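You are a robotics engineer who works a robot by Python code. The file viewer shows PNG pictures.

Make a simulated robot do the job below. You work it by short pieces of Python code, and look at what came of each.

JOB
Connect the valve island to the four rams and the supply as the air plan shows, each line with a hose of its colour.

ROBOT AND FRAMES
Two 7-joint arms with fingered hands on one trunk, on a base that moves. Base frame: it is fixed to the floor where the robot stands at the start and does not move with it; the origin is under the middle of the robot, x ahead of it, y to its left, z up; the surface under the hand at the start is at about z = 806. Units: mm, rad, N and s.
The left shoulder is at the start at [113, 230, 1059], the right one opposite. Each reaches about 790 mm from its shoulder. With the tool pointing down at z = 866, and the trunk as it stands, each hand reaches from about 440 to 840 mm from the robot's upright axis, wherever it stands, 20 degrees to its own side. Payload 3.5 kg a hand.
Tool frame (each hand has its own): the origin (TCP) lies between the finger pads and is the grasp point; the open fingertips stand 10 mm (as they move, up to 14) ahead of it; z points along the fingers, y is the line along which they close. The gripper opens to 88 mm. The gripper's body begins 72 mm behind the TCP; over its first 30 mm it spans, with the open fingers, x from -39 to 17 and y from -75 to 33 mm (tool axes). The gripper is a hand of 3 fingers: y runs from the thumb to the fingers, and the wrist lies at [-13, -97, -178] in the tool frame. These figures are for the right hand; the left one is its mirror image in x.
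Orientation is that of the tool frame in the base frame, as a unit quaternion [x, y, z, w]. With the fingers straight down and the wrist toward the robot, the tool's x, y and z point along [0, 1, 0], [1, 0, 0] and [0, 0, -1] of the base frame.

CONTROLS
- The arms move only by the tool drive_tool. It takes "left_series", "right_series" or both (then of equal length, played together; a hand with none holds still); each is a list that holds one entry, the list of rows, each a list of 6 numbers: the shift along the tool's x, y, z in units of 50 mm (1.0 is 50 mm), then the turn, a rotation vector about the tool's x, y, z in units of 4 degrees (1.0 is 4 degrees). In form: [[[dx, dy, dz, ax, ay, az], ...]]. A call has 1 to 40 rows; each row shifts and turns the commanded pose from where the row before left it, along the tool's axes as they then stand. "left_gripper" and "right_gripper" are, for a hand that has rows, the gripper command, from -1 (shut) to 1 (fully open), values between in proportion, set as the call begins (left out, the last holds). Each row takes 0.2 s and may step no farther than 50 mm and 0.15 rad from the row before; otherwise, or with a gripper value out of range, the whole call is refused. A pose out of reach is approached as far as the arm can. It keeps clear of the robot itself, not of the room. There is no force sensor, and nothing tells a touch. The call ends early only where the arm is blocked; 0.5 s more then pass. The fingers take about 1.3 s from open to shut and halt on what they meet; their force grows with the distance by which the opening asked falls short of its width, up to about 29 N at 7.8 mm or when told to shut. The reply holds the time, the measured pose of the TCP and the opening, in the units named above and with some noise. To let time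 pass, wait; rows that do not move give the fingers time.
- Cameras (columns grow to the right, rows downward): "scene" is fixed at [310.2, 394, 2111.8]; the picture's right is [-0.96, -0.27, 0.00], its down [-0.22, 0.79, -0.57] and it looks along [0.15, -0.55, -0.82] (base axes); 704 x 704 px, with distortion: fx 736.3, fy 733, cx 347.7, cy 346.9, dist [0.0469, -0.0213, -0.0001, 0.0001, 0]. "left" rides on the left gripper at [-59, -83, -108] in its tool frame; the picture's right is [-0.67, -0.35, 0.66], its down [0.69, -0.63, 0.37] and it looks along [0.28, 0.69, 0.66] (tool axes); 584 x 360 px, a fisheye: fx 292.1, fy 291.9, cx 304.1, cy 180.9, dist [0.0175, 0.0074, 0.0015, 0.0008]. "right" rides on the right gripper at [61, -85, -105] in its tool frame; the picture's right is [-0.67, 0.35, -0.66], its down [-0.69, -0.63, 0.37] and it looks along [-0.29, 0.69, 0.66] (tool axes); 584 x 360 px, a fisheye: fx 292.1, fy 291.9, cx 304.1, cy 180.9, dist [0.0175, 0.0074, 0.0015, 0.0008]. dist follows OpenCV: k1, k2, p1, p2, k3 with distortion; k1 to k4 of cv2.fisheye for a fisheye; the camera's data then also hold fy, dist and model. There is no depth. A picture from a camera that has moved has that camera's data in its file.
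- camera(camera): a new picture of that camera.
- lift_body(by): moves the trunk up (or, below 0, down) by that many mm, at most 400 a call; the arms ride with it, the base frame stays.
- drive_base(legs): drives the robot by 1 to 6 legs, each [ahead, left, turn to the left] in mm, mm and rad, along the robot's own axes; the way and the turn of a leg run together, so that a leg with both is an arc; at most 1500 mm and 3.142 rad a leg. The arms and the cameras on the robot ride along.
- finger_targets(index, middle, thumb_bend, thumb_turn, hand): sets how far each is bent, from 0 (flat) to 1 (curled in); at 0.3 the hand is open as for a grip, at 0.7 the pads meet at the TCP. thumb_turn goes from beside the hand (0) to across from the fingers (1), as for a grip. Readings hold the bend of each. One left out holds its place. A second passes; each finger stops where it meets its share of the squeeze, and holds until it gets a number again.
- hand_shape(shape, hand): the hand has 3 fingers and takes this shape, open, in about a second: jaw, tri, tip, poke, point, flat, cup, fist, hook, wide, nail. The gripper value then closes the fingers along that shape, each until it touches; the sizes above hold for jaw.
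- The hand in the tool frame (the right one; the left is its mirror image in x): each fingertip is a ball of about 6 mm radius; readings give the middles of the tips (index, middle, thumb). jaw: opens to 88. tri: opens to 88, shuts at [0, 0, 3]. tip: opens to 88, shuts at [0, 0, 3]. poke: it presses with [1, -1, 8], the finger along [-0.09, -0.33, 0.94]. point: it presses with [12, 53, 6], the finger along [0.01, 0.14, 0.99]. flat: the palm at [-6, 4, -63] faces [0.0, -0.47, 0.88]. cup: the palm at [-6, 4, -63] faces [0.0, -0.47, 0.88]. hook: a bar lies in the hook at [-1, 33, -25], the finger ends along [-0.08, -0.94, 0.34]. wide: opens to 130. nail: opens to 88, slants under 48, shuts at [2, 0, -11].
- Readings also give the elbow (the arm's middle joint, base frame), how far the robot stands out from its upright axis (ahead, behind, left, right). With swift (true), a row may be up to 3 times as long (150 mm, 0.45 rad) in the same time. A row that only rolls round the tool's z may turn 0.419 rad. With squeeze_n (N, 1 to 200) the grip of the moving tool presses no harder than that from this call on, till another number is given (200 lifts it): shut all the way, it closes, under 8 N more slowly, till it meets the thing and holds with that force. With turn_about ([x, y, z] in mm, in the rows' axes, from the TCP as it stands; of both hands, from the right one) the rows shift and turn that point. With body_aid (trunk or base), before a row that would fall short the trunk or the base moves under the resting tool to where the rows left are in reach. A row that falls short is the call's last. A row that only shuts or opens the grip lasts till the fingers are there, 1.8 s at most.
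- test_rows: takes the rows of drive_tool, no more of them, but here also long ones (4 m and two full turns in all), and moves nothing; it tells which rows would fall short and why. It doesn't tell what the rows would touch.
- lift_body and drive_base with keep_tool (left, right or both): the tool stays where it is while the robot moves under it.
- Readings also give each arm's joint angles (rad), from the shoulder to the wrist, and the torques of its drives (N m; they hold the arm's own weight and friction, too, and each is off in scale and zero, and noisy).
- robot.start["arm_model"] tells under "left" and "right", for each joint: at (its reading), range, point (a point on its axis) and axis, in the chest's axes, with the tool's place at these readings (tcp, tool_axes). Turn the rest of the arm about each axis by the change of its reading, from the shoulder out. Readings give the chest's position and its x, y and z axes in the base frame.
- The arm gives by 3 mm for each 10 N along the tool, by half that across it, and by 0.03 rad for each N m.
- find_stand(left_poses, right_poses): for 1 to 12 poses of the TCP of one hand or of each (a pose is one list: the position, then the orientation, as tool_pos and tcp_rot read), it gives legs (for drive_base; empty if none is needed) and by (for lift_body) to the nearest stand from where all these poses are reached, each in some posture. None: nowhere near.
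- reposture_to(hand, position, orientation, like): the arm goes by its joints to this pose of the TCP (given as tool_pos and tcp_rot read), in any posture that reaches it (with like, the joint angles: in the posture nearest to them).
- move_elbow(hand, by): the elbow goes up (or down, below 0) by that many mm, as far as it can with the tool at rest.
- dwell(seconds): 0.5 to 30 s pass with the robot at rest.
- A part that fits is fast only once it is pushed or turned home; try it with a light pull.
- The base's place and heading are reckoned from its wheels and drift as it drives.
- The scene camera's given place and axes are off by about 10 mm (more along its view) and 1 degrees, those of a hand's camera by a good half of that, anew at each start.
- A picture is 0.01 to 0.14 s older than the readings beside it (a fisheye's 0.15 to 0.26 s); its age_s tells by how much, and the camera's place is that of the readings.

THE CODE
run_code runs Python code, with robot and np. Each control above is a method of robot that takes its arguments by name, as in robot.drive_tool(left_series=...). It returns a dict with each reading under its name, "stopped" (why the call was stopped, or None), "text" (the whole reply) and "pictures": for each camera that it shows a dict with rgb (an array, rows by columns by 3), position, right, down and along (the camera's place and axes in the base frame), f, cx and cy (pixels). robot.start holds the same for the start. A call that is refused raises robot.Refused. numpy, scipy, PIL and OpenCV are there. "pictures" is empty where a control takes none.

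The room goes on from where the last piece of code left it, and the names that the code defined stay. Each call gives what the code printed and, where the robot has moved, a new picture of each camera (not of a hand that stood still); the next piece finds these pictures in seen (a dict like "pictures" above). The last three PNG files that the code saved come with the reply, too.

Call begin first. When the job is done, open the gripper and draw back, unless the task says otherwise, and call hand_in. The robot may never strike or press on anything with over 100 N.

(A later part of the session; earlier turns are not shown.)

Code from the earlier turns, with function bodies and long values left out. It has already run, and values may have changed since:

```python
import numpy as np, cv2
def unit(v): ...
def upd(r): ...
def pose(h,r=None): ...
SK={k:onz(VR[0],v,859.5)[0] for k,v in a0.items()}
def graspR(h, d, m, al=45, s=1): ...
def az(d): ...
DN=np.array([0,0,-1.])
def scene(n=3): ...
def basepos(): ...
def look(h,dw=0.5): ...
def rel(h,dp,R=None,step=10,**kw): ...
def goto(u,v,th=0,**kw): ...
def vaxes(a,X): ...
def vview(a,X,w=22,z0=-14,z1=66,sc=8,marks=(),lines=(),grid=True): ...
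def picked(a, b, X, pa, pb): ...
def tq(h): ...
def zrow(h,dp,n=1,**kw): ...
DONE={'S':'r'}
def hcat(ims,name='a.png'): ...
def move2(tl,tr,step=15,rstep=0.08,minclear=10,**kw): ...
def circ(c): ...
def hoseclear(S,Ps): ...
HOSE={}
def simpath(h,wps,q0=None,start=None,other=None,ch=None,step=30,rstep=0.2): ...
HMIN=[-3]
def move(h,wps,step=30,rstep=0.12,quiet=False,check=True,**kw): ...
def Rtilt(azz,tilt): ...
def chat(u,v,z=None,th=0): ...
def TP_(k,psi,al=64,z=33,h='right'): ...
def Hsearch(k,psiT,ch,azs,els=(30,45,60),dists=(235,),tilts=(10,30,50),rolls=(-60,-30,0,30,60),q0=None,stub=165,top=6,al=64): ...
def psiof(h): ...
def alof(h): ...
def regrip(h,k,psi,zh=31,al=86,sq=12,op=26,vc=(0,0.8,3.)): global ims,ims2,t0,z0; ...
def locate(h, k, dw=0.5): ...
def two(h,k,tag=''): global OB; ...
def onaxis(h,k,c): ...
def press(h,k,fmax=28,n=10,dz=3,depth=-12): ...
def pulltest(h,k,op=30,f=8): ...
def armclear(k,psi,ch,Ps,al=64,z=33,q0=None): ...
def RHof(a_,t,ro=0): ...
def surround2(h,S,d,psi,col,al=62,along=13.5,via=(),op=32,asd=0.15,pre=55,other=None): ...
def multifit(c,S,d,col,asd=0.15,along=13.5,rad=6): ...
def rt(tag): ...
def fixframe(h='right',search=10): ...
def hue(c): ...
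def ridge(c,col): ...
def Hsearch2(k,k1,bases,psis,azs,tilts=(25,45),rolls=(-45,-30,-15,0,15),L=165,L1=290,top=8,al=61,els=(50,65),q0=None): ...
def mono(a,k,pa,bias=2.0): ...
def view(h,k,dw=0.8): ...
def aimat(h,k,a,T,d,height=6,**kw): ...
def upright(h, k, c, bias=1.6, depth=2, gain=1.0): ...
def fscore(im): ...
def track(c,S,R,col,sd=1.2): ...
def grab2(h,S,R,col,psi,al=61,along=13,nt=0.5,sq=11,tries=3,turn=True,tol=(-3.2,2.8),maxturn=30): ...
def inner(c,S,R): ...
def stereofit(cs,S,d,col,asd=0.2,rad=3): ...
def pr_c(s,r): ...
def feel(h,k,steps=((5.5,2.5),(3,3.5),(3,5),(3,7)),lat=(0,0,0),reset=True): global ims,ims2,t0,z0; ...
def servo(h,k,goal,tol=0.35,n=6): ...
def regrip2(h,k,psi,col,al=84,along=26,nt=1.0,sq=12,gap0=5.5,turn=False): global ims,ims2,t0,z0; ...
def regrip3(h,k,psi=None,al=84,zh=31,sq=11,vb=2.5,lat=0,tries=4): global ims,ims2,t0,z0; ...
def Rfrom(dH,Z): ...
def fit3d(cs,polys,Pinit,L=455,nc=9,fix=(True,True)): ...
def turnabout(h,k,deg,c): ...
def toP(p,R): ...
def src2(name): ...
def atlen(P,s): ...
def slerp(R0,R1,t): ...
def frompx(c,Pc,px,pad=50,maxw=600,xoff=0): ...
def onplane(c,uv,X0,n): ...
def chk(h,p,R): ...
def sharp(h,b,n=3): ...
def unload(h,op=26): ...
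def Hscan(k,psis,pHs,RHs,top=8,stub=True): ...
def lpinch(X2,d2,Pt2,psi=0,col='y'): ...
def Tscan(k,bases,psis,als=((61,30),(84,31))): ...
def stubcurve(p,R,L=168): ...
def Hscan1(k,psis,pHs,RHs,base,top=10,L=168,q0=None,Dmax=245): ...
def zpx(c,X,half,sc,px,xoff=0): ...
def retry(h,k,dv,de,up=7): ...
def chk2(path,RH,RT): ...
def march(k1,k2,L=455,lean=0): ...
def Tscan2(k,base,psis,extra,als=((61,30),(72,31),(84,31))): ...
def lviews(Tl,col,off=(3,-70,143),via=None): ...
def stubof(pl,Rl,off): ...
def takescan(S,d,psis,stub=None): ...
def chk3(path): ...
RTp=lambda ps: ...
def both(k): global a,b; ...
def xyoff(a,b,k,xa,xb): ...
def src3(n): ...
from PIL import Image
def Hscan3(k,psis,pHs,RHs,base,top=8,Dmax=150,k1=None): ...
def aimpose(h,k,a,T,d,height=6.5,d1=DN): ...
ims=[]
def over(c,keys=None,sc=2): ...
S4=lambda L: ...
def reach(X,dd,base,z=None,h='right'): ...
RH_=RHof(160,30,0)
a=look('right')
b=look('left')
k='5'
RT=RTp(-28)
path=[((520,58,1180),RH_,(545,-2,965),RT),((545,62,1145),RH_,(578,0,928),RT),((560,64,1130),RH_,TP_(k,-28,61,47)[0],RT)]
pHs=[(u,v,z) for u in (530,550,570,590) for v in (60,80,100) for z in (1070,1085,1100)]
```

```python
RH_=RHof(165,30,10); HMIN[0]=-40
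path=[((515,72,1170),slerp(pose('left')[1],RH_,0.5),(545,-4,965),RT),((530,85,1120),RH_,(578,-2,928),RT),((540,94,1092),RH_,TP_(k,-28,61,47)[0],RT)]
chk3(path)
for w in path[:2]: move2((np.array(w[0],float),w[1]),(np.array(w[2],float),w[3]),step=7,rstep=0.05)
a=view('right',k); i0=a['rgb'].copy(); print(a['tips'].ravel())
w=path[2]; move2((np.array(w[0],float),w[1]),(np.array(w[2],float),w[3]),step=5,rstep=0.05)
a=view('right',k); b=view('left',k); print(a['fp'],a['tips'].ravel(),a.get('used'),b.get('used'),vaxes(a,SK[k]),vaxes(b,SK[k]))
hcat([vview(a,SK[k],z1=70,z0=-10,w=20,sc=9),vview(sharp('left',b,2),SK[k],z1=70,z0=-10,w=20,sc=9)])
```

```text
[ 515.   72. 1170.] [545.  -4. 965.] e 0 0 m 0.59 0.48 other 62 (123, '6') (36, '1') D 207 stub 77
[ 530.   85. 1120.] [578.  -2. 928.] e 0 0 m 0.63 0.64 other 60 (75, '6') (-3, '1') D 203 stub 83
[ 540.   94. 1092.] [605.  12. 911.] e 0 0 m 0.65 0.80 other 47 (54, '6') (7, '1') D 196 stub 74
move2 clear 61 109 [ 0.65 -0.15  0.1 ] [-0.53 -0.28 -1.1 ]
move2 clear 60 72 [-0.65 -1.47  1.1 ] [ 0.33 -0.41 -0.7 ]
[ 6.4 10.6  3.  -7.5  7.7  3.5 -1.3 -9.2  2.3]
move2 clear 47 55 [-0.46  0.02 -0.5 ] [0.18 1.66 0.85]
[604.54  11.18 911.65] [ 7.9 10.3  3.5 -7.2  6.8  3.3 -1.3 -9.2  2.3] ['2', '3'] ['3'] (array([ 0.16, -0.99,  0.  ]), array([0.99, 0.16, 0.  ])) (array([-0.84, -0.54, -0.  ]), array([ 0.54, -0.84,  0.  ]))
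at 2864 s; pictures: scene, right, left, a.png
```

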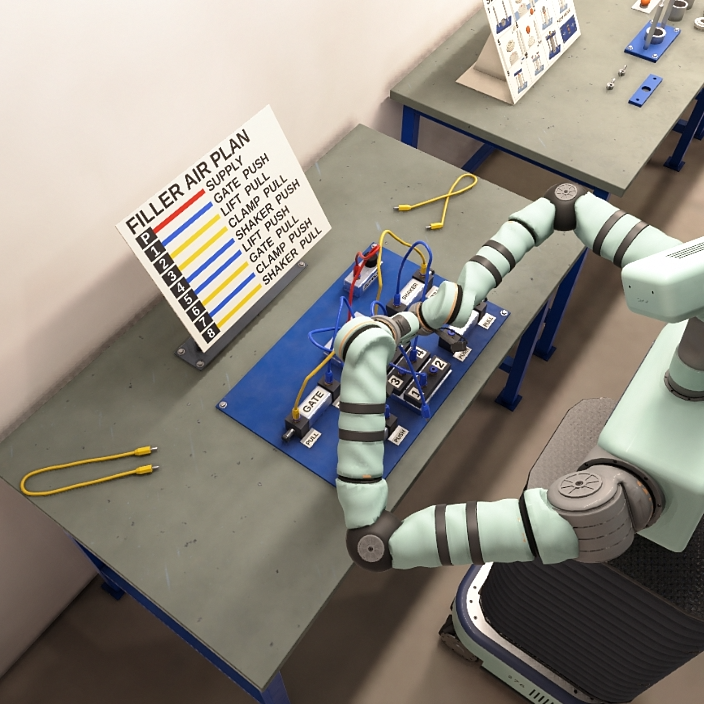

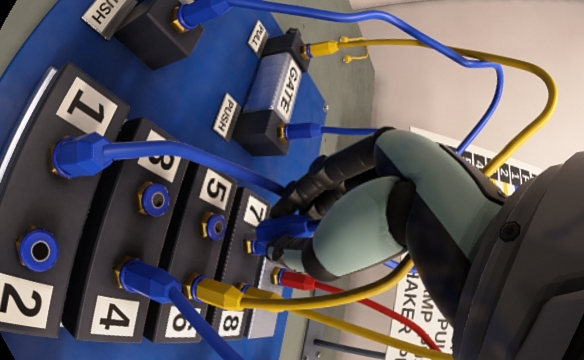

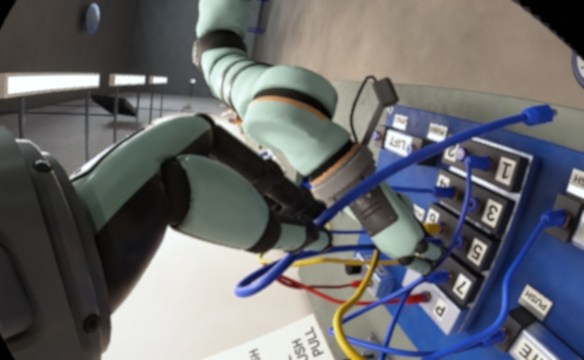

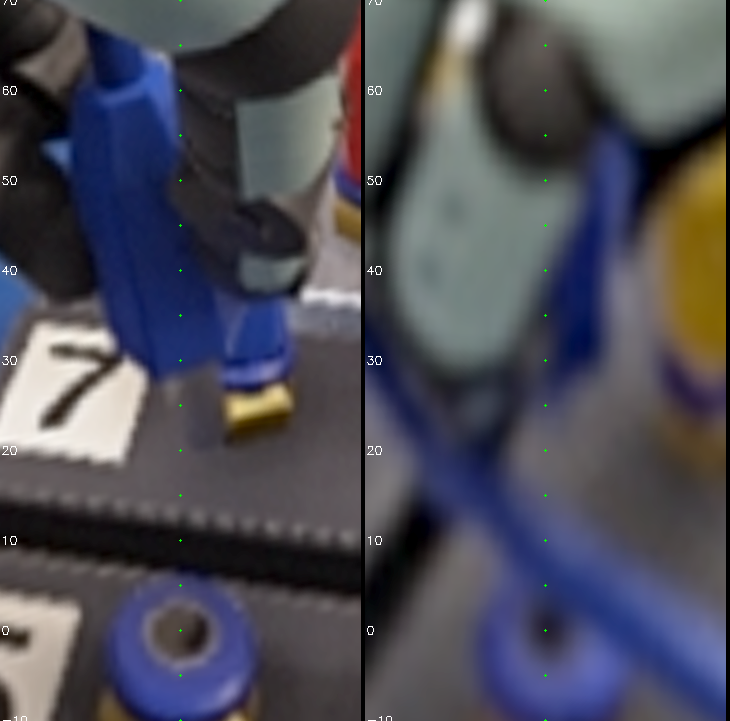

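```python
T,d=mono(a,k,(2.4,22.8,-6.8,61.5),bias=0); print(T-SK[k],d)
T2,d2_=picked(a,b,SK[k],(2.4,22.8,-6.8,61.5),(-2.6,22,5,58)); print(T2-SK[k],d2_)
pl,Rl=pose('left')
p_,R_=aimpose('right',k,a,T,d,7); chk3([(pl,Rl,p_,R_)]); chk('right',p_,R_); print(R_[:,2])
hcat([vview(a,SK[k],z1=70,z0=-10,w=20,sc=9,lines=[[T-d*t for t in range(0,44,2)]]),vview(b,SK[k],z1=70,z0=-10,w=20,sc=9,lines=[[T-d*t for t in range(0,44,2)]])])
```

```text
mono tip [ 0.93 -2.91 19.86] d [ 0.09 -0.21 -0.97] centre off plane 1.3
[ 0.93 -2.91 19.86] [ 0.09 -0.21 -0.97]
[ 5.15 -2.05 16.83] [ 0.27 -0.15 -0.95]
[ 539.44   93.99 1091.4 ] [606.   8. 899.] e 0 0 m 0.65 0.81 other 83 (54, '6') (-6, '1') D 208 stub 108
[606.47   7.68 898.9 ] e 0.0 m 0.81 env 23 {'8': 51, 'P': 82, '1': -6, '7': 24, '6': -1, '4': 2}
[ 0.34 -0.04 -0.94]
at 2864 s; pictures: a.png
```

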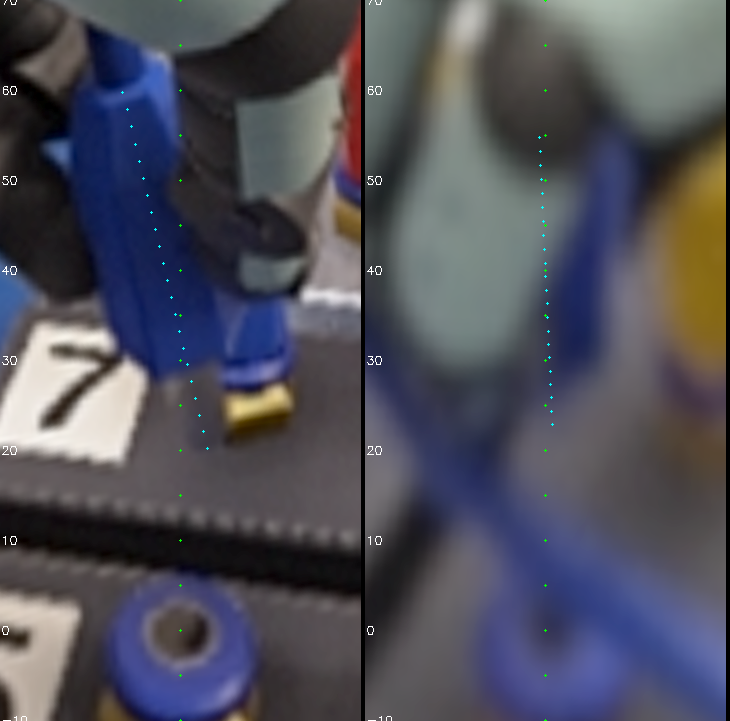

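```python
Tm=SK[k]+[2.0,-2.7,19.1]; dm=unit(np.array([0.13,-0.2,-0.97]))
aimat('right',k,a,Tm,dm,7.5,check=False)
rel('left',[0,0,-7],step=5)
both(k)
```

```text
left at [ 539.13   92.8  1085.5 ] err [-1.05  0.25  1.  ] rot 0.0 w 0.4 margin 0.63
[ 7.9 10.3  3.5 -7.2  6.8  3.3 -1.3 -9.2  2.3] clear 78 (array([ 0.33, -0.94,  0.  ]), array([0.94, 0.33, 0.  ])) (array([-0.85, -0.53, -0.  ]), array([ 0.53, -0.85,  0.  ]))
at 2871 s; pictures: scene, right, left, a.png
```

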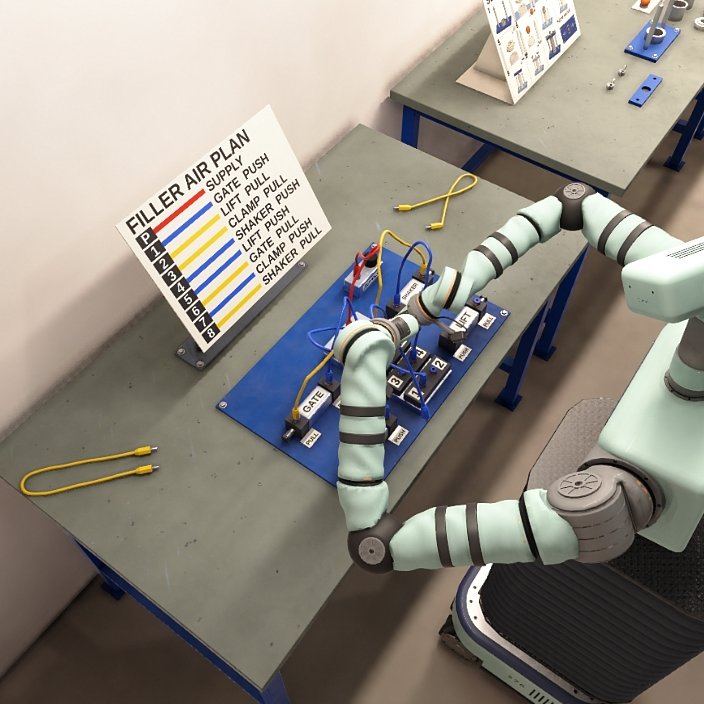

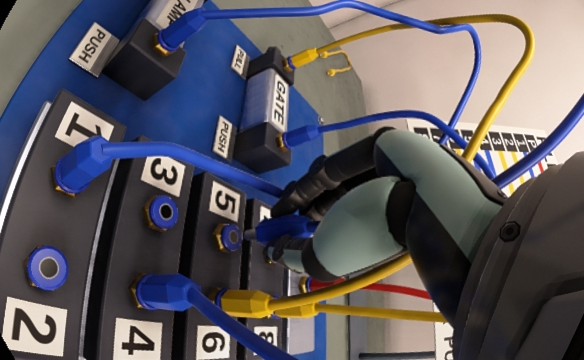

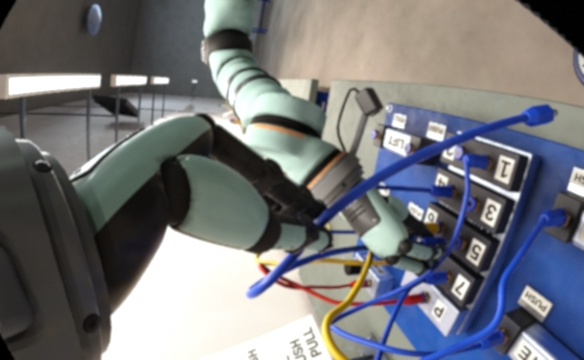

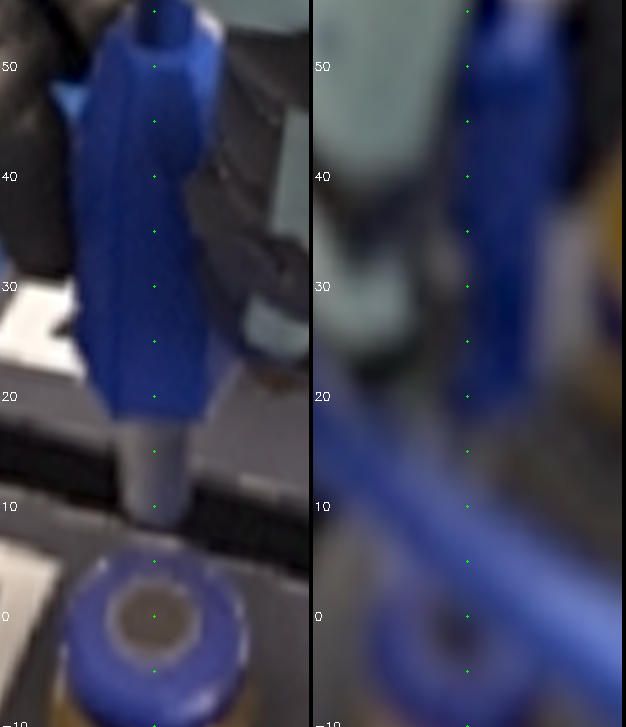

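```python
e,v=vaxes(a,SK[k]); Tm=SK[k]+[0,0,8.0]+0.5*v+0.1*e; dm=unit(DN+0.08*v-0.01*e)
aimat('right',k,a,Tm,dm,5.8,check=False)
both(k); L0=np.array(Image.open('a.png'))
Image.fromarray(L0).save('b.png')
h='right'; c,F=feel(h,k)
```

```text
[ 7.9 10.3  3.5 -6.6  7.5  2.  -1.3 -9.2  2.3] clear 70 (array([ 0.32, -0.95,  0.  ]), array([0.95, 0.32, 0.  ])) (array([-0.85, -0.53, -0.  ]), array([ 0.53, -0.85,  0.  ]))
dp [-0.29  0.21 -3.  ] F [-0.  0. -0.] [10.3  7.5 -9.2]
dp [ 0.03  1.08 -7.3 ] F [ 0.5  0.9 -0.6] [10.3  7.5 -9.2]
dp [-0.57  0.96 -9.4 ] F [0.6 1.3 0.7] [10.2  6.7 -9.2]
dp [  0.06   0.13 -12.1 ] F [0.2 0.3 4.5] [ 10.2   6.7 -10. ]
at 2879 s; pictures: scene, right, b.png, a.png
```

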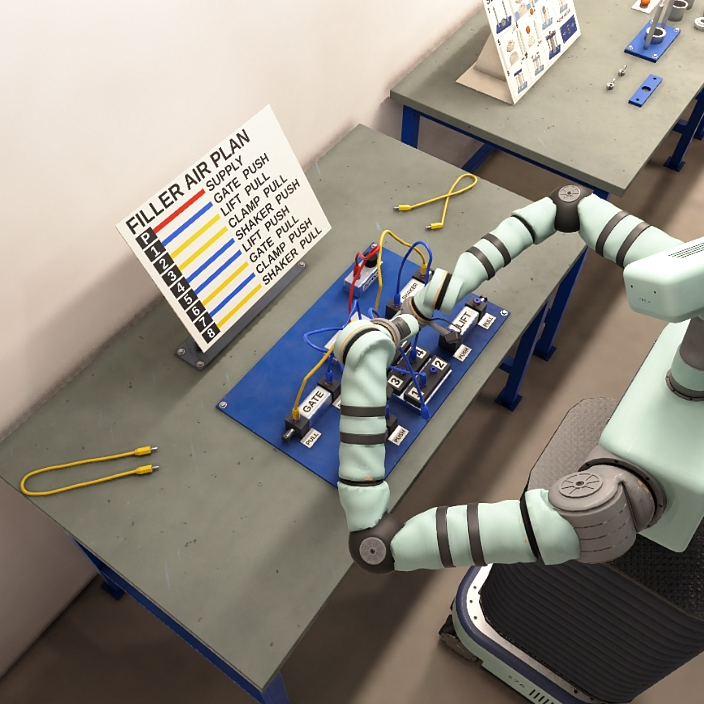

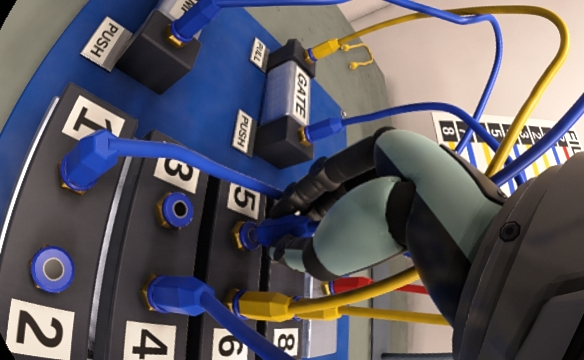

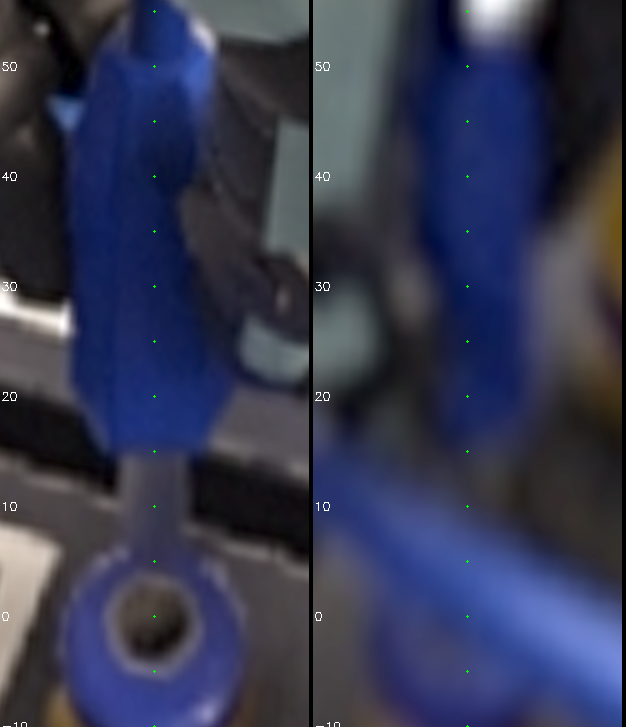

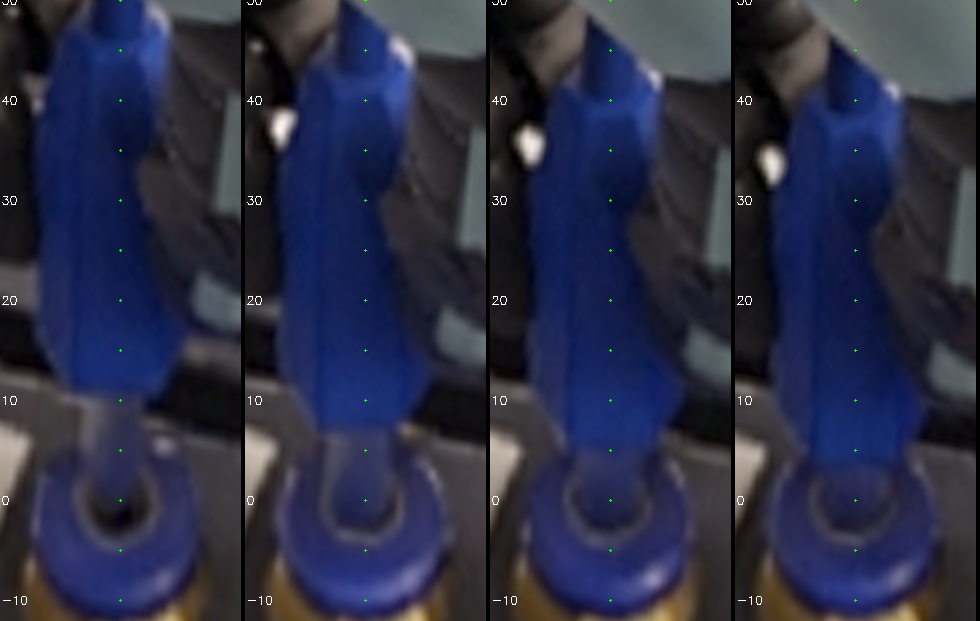

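```python
c,F=feel(h,k,steps=((2.5,7),(2.5,8)),reset=False)
b=view('left',k); L1=vview(sharp('left',b,2),SK[k],z1=50,z0=-12,w=14,sc=10)
hcat([vview(c,SK[k],z1=50,z0=-12,w=14,sc=10),L1]); print(c['fp']+c['fR']@circ(c)-SK[k],c['tips'].ravel())
```

```text
dp [ -0.53   0.87 -12.9 ] F [0.4 0.4 4.4] [ 10.2   6.7 -10. ]
dp [ -1.98  -0.41 -16.2 ] F [1.1 0.7 6.8] [ 10.2   6.7 -10. ]
[ 0.68 -0.6  16.96] [  7.8  10.2   4.1  -7.5   6.7   2.4  -1.7 -10.    2. ]
at 2883 s; pictures: scene, right, a.png
```

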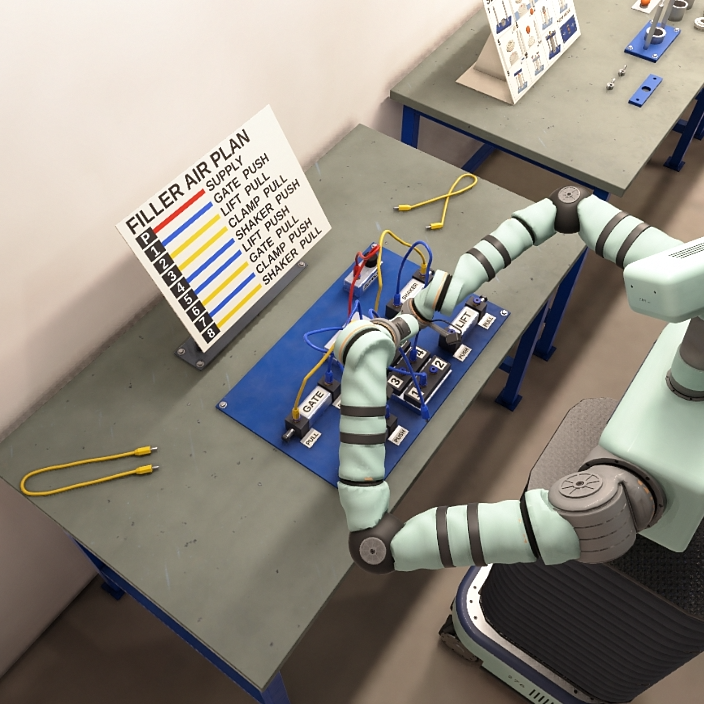

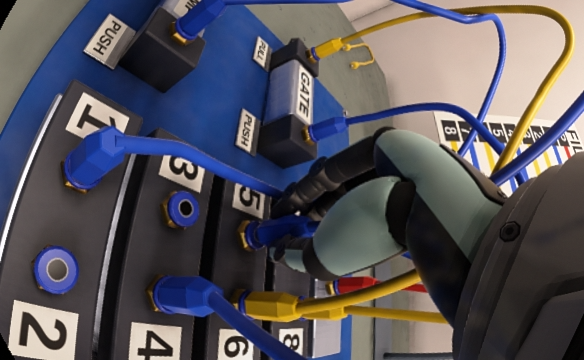

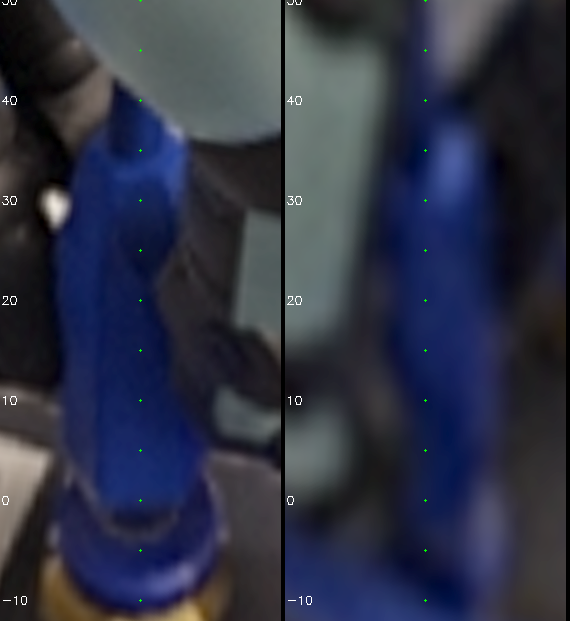

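```python
c,F=feel(h,k,steps=((2.5,9),),reset=False); A0=vview(c,SK[k],z1=48,w=16,sc=6)
c=unload(h,op=24); A1=vview(c,SK[k],z1=48,w=16,sc=6); R=pose(h)[1]; print(R[:,2],np.degrees(np.arctan2(-R[1,0],-R[0,0])))
for psi,al in [(-30,76),(-40,76),(-40,82),(-45,80)]:
    p_,R_=TP_(k,psi,al,31); chk(h,p_,R_); chk3([(*pose('left'),p_,R_)])
hcat([A0,A1])
```

```text
dp [ -0.97   0.6  -16.3 ] F [0.7 0.2 9.4] [ 10.2   6.7 -10. ]
[ 0.24 -0.08 -0.97] -28.96762167642687
[605.68  11.51 895.09] e 0.0 m 0.93 env 22 {'8': 54, 'P': 82, '1': -6, '7': 25, '6': -12, '4': 4}
[ 539.8    92.73 1084.4 ] [606.  12. 895.] e 0 0 m 0.64 0.93 other 58 (51, '6') (-12, '6') D 203 stub 86
[605.81  11.54 895.09] e 0.0 m 0.91 env 22 {'8': 57, 'P': 76, '1': -8, '7': 19, '6': -11, '4': 18}
[ 539.8    92.73 1084.4 ] [606.  12. 895.] e 0 0 m 0.64 0.91 other 45 (51, '6') (-11, '6') D 203 stub 76
[606.01  11.38 895.14] e 0.0 m 0.95 env 22 {'8': 53, 'P': 74, '1': -12, '7': 16, '6': -17, '4': 3}
[ 539.8    92.73 1084.4 ] [606.  11. 895.] e 0 0 m 0.64 0.95 other 56 (51, '6') (-17, '6') D 203 stub 85
[606.    11.43 895.13] e 0.0 m 0.93 env 22 {'8': 55, 'P': 72, '1': -12, '7': 14, '6': -15, '4': 15}
[ 539.8    92.73 1084.4 ] [606.  11. 895.] e 0 0 m 0.64 0.93 other 45 (51, '6') (-15, '6') D 203 stub 76
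at 2887 s; pictures: scene, right, a.png
```

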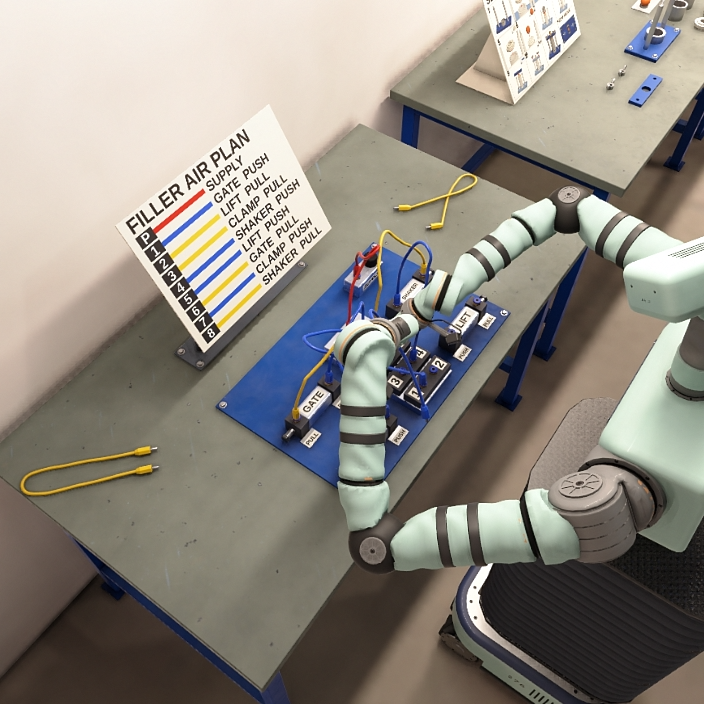

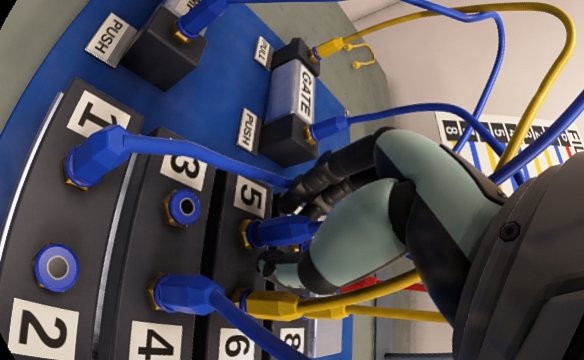

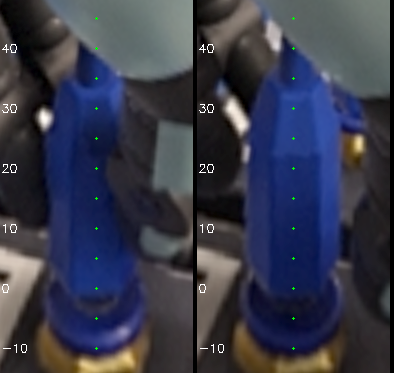

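```python
c,F=regrip3(h,k,-35,al=78,zh=30.5,sq=12,vb=1.8,lat=0)
b=view('left',k)
print(c['fp']+c['fR']@circ(c)-SK[k],vaxes(c,SK[k]))
hcat(ims+[vview(sharp('left',b,2),SK[k],z1=48,w=16,sc=6)])
```

```text
shut dp [-0.04 -0.76  1.1 ] F [2.5 1.9 0.7] [  7.9   4.    2.9  -9.    5.6   2.4   0.6 -13.1   3.4]
[ 2.18 -1.76 31.48] (array([ 0.19, -0.98,  0.  ]), array([0.98, 0.19, 0.  ]))
at 2895 s; pictures: scene, right, a.png
```

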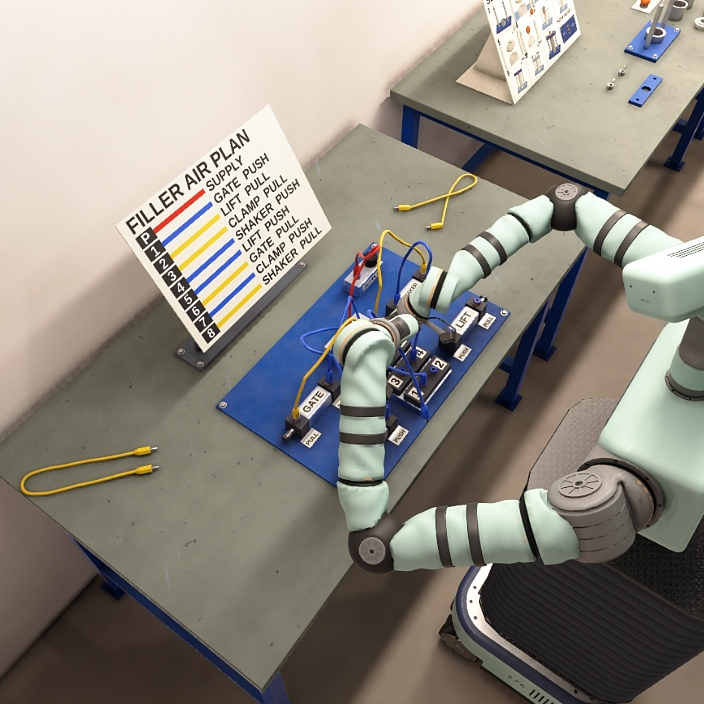

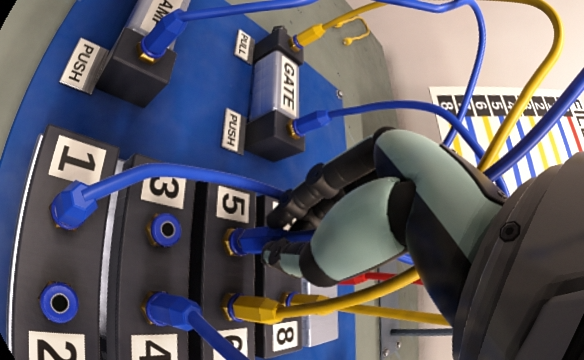

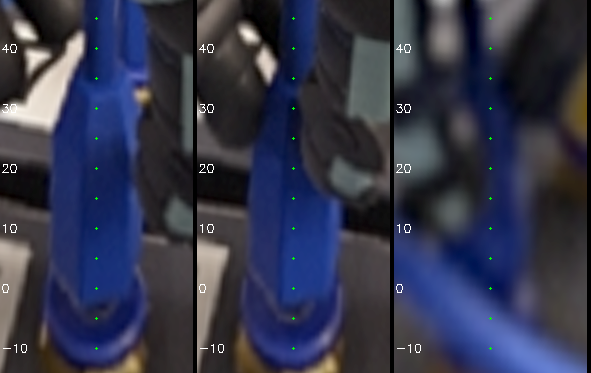

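```python
zrow(h,[-1.0,1.0,-1.5],2); ims=[]; c,F=two(h,k,'shifted'); print(c['fp']+c['fR']@circ(c)-SK[k])
c,F=press(h,k,fmax=21,depth=-9); print(c['fp']+c['fR']@circ(c)-SK[k]); hcat(ims)
```

```text
shifted dp [-1.47  0.52  0.3 ] F [2.7 1.  6.1] [  6.4   5.3   3.8  -7.1   4.6   3.9  -0.8 -12.3   1.5]
[-0.04 -0.12 31.35]
press ['0.6/11N(3,1)', '0.3/15N(1,1)', '-5.7/14N(0,0)', '-6.2/19N(1,-0)', '-6.4/25N(-1,0)']
pressed dp [ 0.37  2.16 -6.5 ] F [-0.9  0.7 24.4] [  6.7   2.9   2.4  -7.    5.    3.   -2.4 -13.8   1.9]
[ 0.55  0.02 25.  ]
at 2902 s; pictures: scene, right, a.png
```

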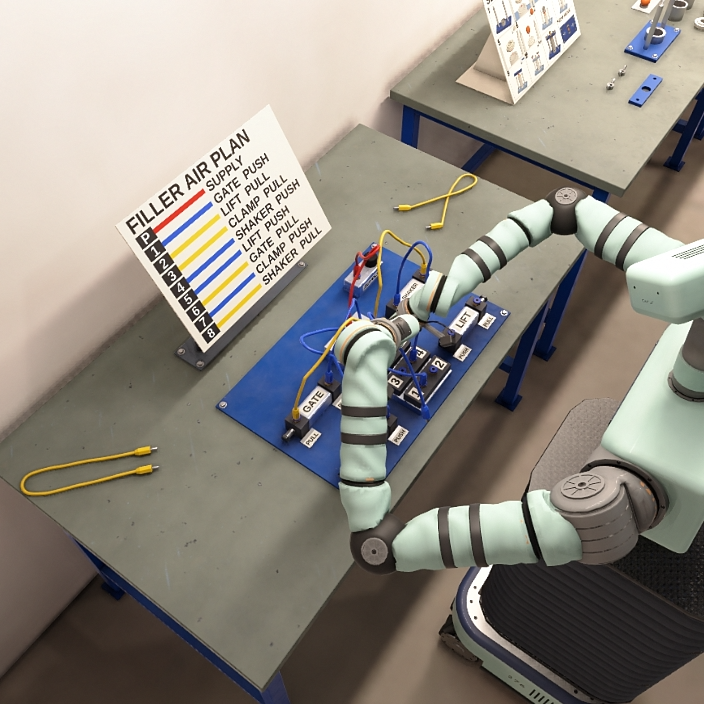

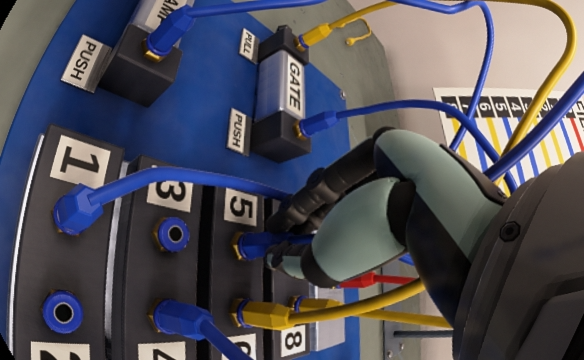

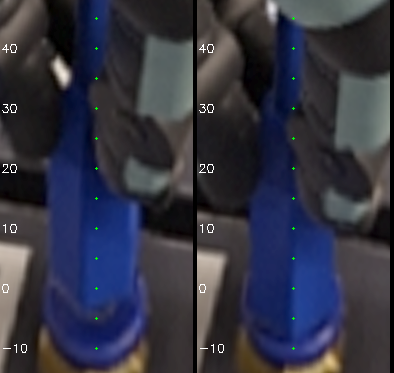

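```python
ims=[]; c,F=pulltest(h,k,op=24,f=6); hcat([ims[0],vview(c,SK[k],z1=48,w=16,sc=6)])
pl,Rl=pose('left'); p,R=pose(h); print(p)
P_=[(SK[k]+[-16,6,38],graspR(h,DN,az(-30),70,1)),(SK[k]+[-36,-2,50],graspR(h,DN,az(-25),61,1)),(SK[k]+[-60,-14,70],graspR(h,DN,az(-25),55,1))]
for w in P_: chk(h,*w)
chk3([(pl,Rl,*w) for w in P_])
```

```text
pull ['-2.0N', '1.8/-2.0N', '3.8/-4.1N', '4.6/-4.6N']
pull dp [-0.49  1.31  1.9 ] F [ 0.8 -1.  -4.7] [ 7.2  3.5  4.4 -7.5  1.8  2.8  0.7 -9.4  3.2]
open dp [-0.76  0.89  1.8 ] F [ 0.  -0.2  0.4] [  6.3  19.1   4.   -7.2  17.9   3.2  -0.8 -19.1   3.1]
[607.25  14.8  896.6 ]
[589.96  16.77 899.67] e 0.0 m 0.82 env 27 {'8': 71, 'P': 101, '1': 8, '7': 43, '6': 12, '4': 24}
[569.96   8.77 911.67] e 0.0 m 0.65 env 39 {'8': 86, 'P': 119, '1': 0, '7': 64, '6': 35, '4': 12}
[545.96  -3.23 931.67] e 0.0 m 0.48 env 59 {'8': 102, 'P': 140, '1': 9, '7': 78, '6': 49, '4': 21}
[ 539.75   92.29 1085.8 ] [590.  17. 900.] e 0 0 m 0.64 0.82 other 46 (51, '6') (8, '1') D 194 stub 75
[ 539.75   92.29 1085.8 ] [570.   9. 912.] e 0 0 m 0.64 0.65 other 60 (51, '6') (0, '1') D 182 stub 78
[ 539.75   92.29 1085.8 ] [546.  -3. 932.] e 0 0 m 0.64 0.48 other 69 (51, '6') (9, '1') D 169 stub 76
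at 2911 s; pictures: scene, right, a.png
```

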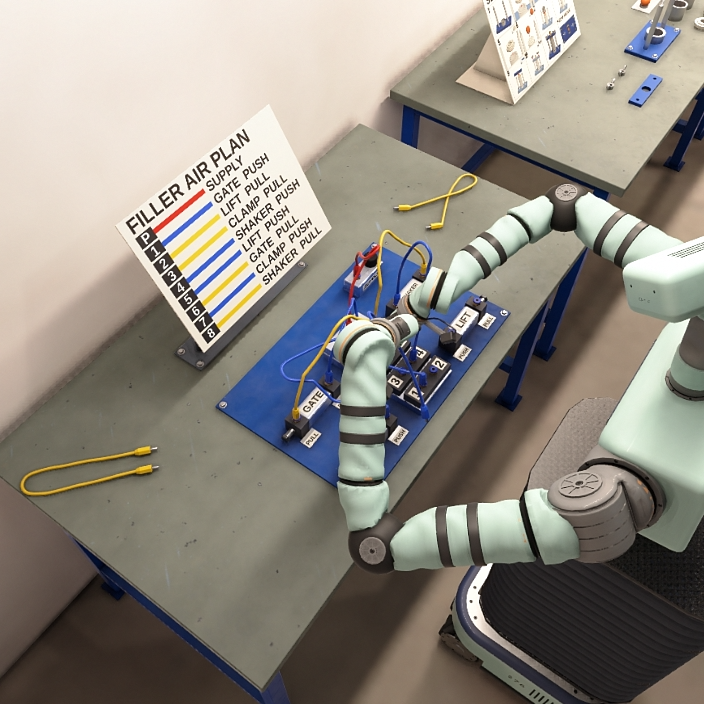

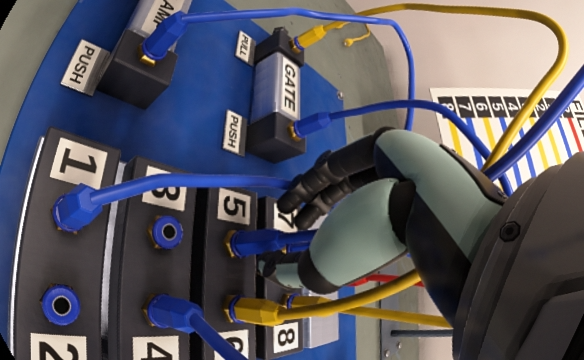

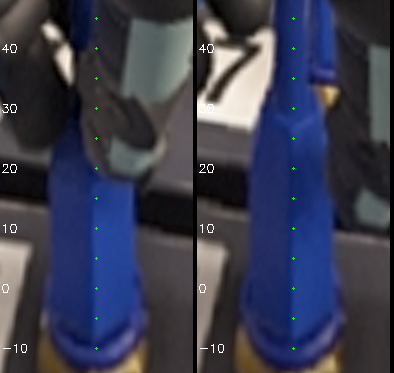

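```python
move(h,P_[:2],step=6,rstep=0.05); c=locate(h,k,0.5); A0=vview(c,SK[k],z1=40,z0=-16,w=13,sc=11)
move(h,P_[2:],step=7,rstep=0.05); c=locate(h,k,0.5)
hcat([A0]+[vview(c,SK[kk],z1=40,z0=-16,w=13,sc=11) for kk in ['5','6','4']])
b=look('left'); Image.fromarray(cv2.resize(b['rgb'],None,fx=2,fy=2,interpolation=cv2.INTER_CUBIC)).save('b.png')
```

```text
right at [571.4    8.25 910.6 ] err [ 1.44 -0.53 -1.07] rot 0.4 w 24.8 margin 0.63
right at [545.48  -3.27 931.2 ] err [-0.47 -0.04 -0.47] rot 0.5 w 24.8 margin 0.46
at 2917 s; pictures: scene, right, a.png, b.png
```

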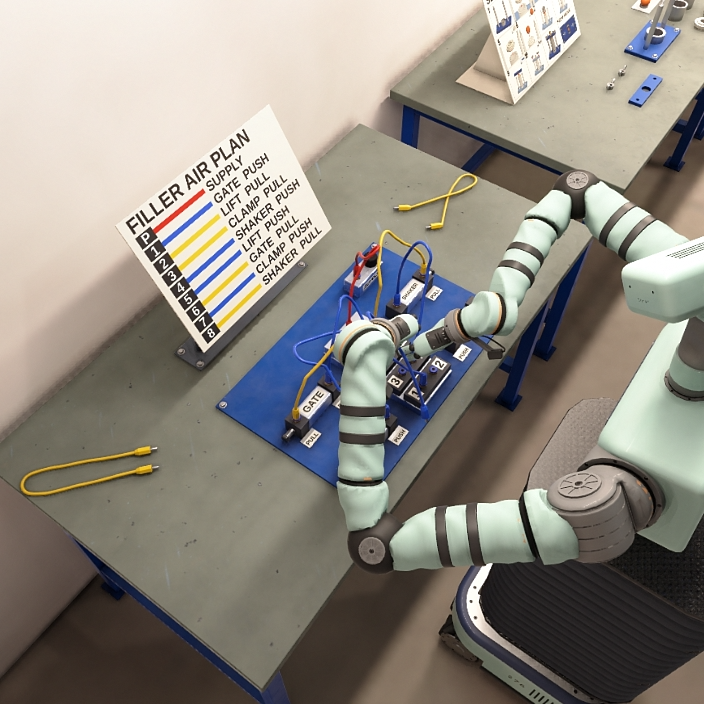

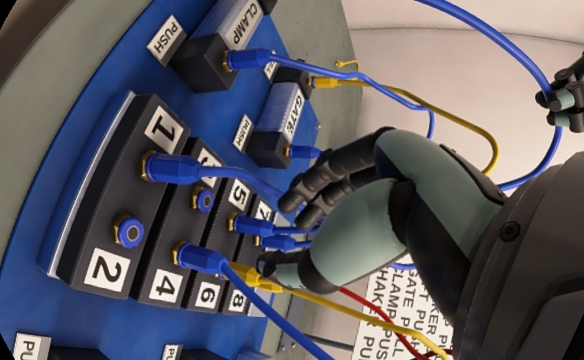

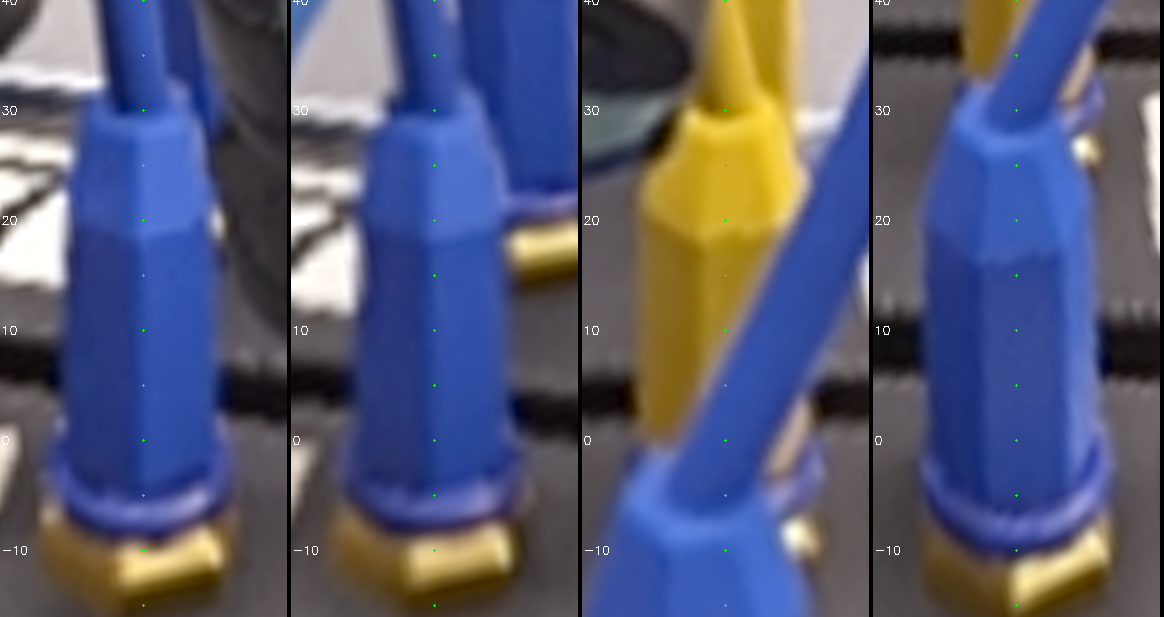

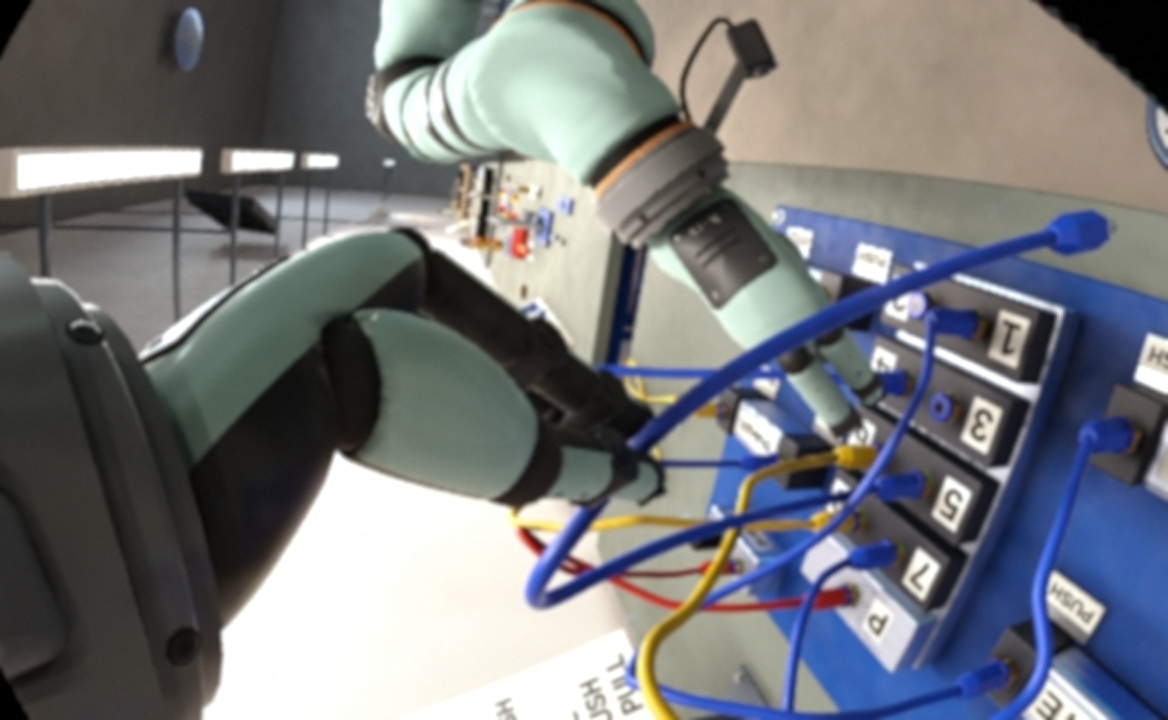

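```python
DONE['5']='b'; HMIN[0]=-3
for bs in [(49,2),(20,-30),(20,-80)]:
    print(bs); Tscan2('Ls',bs,[20,0,-20,-40],{})
pHs=[(u,v,z) for u in (510,535) for v in (-45,-65,-85) for z in (1000,1015,1030)]
for bs in [(20,-30)]:
    print(bs); Hscan3('Ls',[0,-20,15],pHs,[(255,15,10),(255,30,0),(235,30,0),(270,30,0),(255,30,15),(255,30,-15)],bs,k1='5',top=10,Dmax=152)
```

```text
(49, 2)
Ls 20  | al61 m0.58  | al72 m0.70  | al84 m0.63 
Ls 0  | al61 m0.42  | al72 m0.54  | al84 m0.70 
Ls -20  | al61 m0.32  | al72 m0.42  | al84 m0.55 
Ls -40  | al61 m0.29  | al72 m0.35  | al84 m0.44 
(20, -30)
Ls 20  | al61 m0.70  | al72 m0.81  | al84 m0.66 
Ls 0  | al61 m0.54  | al72 m0.67  | al84 m0.84 
Ls -20  | al61 m0.45  | al72 m0.55  | al84 m0.69 
Ls -40  | al61 m0.43  | al72 m0.49  | al84 m0.58 
(20, -80)
Ls 20  | al61 m0.72  | al72 m0.86  | al84 m0.73 
Ls 0  | al61 m0.58  | al72 m0.70  | al84 m0.88 
Ls -20  | al61 m0.50  | al72 m0.60  | al84 m0.73 
Ls -40  | al61 m0.51  | al72 m0.55  | al84 m0.63 
(20, -30)
4.10 15 [ 510.  -45. 1000.] (255, 15, 10) m 0.56 other 64 50 D 143 D1 155 (34, '4') [482. 146.]
4.10 15 [ 510.  -45. 1000.] (255, 30, 15) m 0.34 other 65 50 D 143 D1 155 (34, '4') [496. 106.]
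4.10 15 [ 510.  -45. 1000.] (255, 30, 0) m 0.72 other 57 49 D 143 D1 155 (27, '4') [475.  87.]
4.10 15 [ 510.  -65. 1015.] (255, 15, 10) m 0.61 other 58 49 D 144 D1 174 (26, '4') [481. 174.]
4.10 0 [ 510.  -45. 1000.] (255, 15, 10) m 0.56 other 58 48 D 143 D1 155 (34, '4') [482. 146.]
4.10 0 [ 510.  -45. 1000.] (255, 30, 15) m 0.34 other 57 48 D 143 D1 155 (34, '4') [496. 106.]
4.09 0 [ 510.  -65. 1015.] (255, 15, 10) m 0.61 other 51 47 D 144 D1 174 (26, '4') [481. 174.]
4.09 15 [ 510.  -45. 1000.] (235, 30, 0) m 0.61 other 58 43 D 143 D1 155 (30, '4') [442.  92.]
4.08 0 [ 510.  -45. 1000.] (235, 30, 0) m 0.61 other 51 41 D 143 D1 155 (30, '4') [442.  92.]
4.08 15 [ 510.  -65. 1015.] (235, 30, 0) m 0.67 other 55 38 D 144 D1 174 (28, '4') [454. 119.]
at 2917 s; pictures: none, as the robot has not moved
```

```python
pl,Rl=pose('left')
wr=[(np.array([505,-30,965.]),RTp(-20)),(np.array([470,-130,985.]),RTp(-5)),(np.array([465,-230,985.]),RTp(10))]
print(simpath('right',wr))
wl=[(np.array([525,55,1092.]),RHof(190,30,8)),(np.array([518,5,1092.]),RHof(220,28,5)),(np.array([515,-40,1088.]),RHof(250,25,5))]
print(simpath('left',wl))
for w in wl:
    st=stubcurve(*w); print(st[-1].round(0),'stub-hoses %.0f'%hoseclear(np.c_[st,np.full(len(st),7.)],list(HOSE.values())),'D5 %.0f'%np.linalg.norm(w[0]-SK['5']-[0,0,30]))
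```

```text
{'err': 0.0, 'margin': 0.1, 'env': 91.34, 'other': 76.79, 'hose': 37.09, 'q': array([ 1.37,  1.75, -1.39,  2.26,  2.31, -0.64, -1.27])}
{'err': 0.0, 'margin': 0.35, 'env': 223.69, 'other': -4.83, 'hose': 56.14, 'q': array([ 2.02,  0.51, -1.37,  1.84,  1.78, -2.05,  1.91])}
[455.  43. 903.] stub-hoses 51 D5 221
[462. -42. 905.] stub-hoses 60 D5 219
[ 489. -111.  903.] stub-hoses 69 D5 222
at 2917 s; pictures: none, as the robot has not moved
```

```python
move('right',wr[:1],step=8)
goto(0,-50,keep_tool='both'); _=fixframe('right')
wr2=[(np.array([470,-130,985.]),RTp(-5)),(np.array([455,-225,975.]),RTp(10))]
print(simpath('right',wr2)); move('right',wr2,step=15)
print(simpath('left',wl)); move('left',wl,step=7,rstep=0.05)
upd(robot.dwell(seconds=1.5)); a=look('right'); b=look('left'); s=scene(2); t=b['tips']; print('gap',(t[0,1]+t[1,1])/2-t[2,1])
Image.fromarray(np.vstack([cv2.resize(x['rgb'],None,fx=2,fy=2,interpolation=cv2.INTER_CUBIC) for x in (a,b)])).save('b.png')
```

```text
right at [505.16 -28.86 966.7 ] err [0.16 1.14 1.7 ] rot 0.4 w 24.8 margin 0.28
base (array([  2.72, -53.94]), np.float64(0.4314766494109808)) None
right refine [('2', 0.91), ('3', 0.9), ('Ls', 0.91)] [-0.46  0.03  0.06] 0.13
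frame moved by [-0.46  0.03  0.  ]
{'err': 0.0, 'margin': 0.31, 'env': 114.1, 'other': 98.06, 'hose': 59.3, 'q': array([ 1.42,  1.49, -1.39,  2.15,  2.05, -0.62, -0.97])}
right at [ 454.45 -226.36  975.2 ] err [-0.55 -1.36  0.2 ] rot 0.5 w 24.8 margin 0.34
{'err': 0.0, 'margin': 0.47, 'env': 234.74, 'other': 126.58, 'hose': 56.14, 'q': array([ 1.82,  0.64, -1.23,  1.83,  1.65, -2.06,  1.7 ])}
left at [ 512.88  -40.84 1088.8 ] err [-2.12 -0.84  0.8 ] rot 0.5 w 0.4 margin 0.60
gap 13.049999999999999
at 2936 s; pictures: scene, right, left, b.png
```

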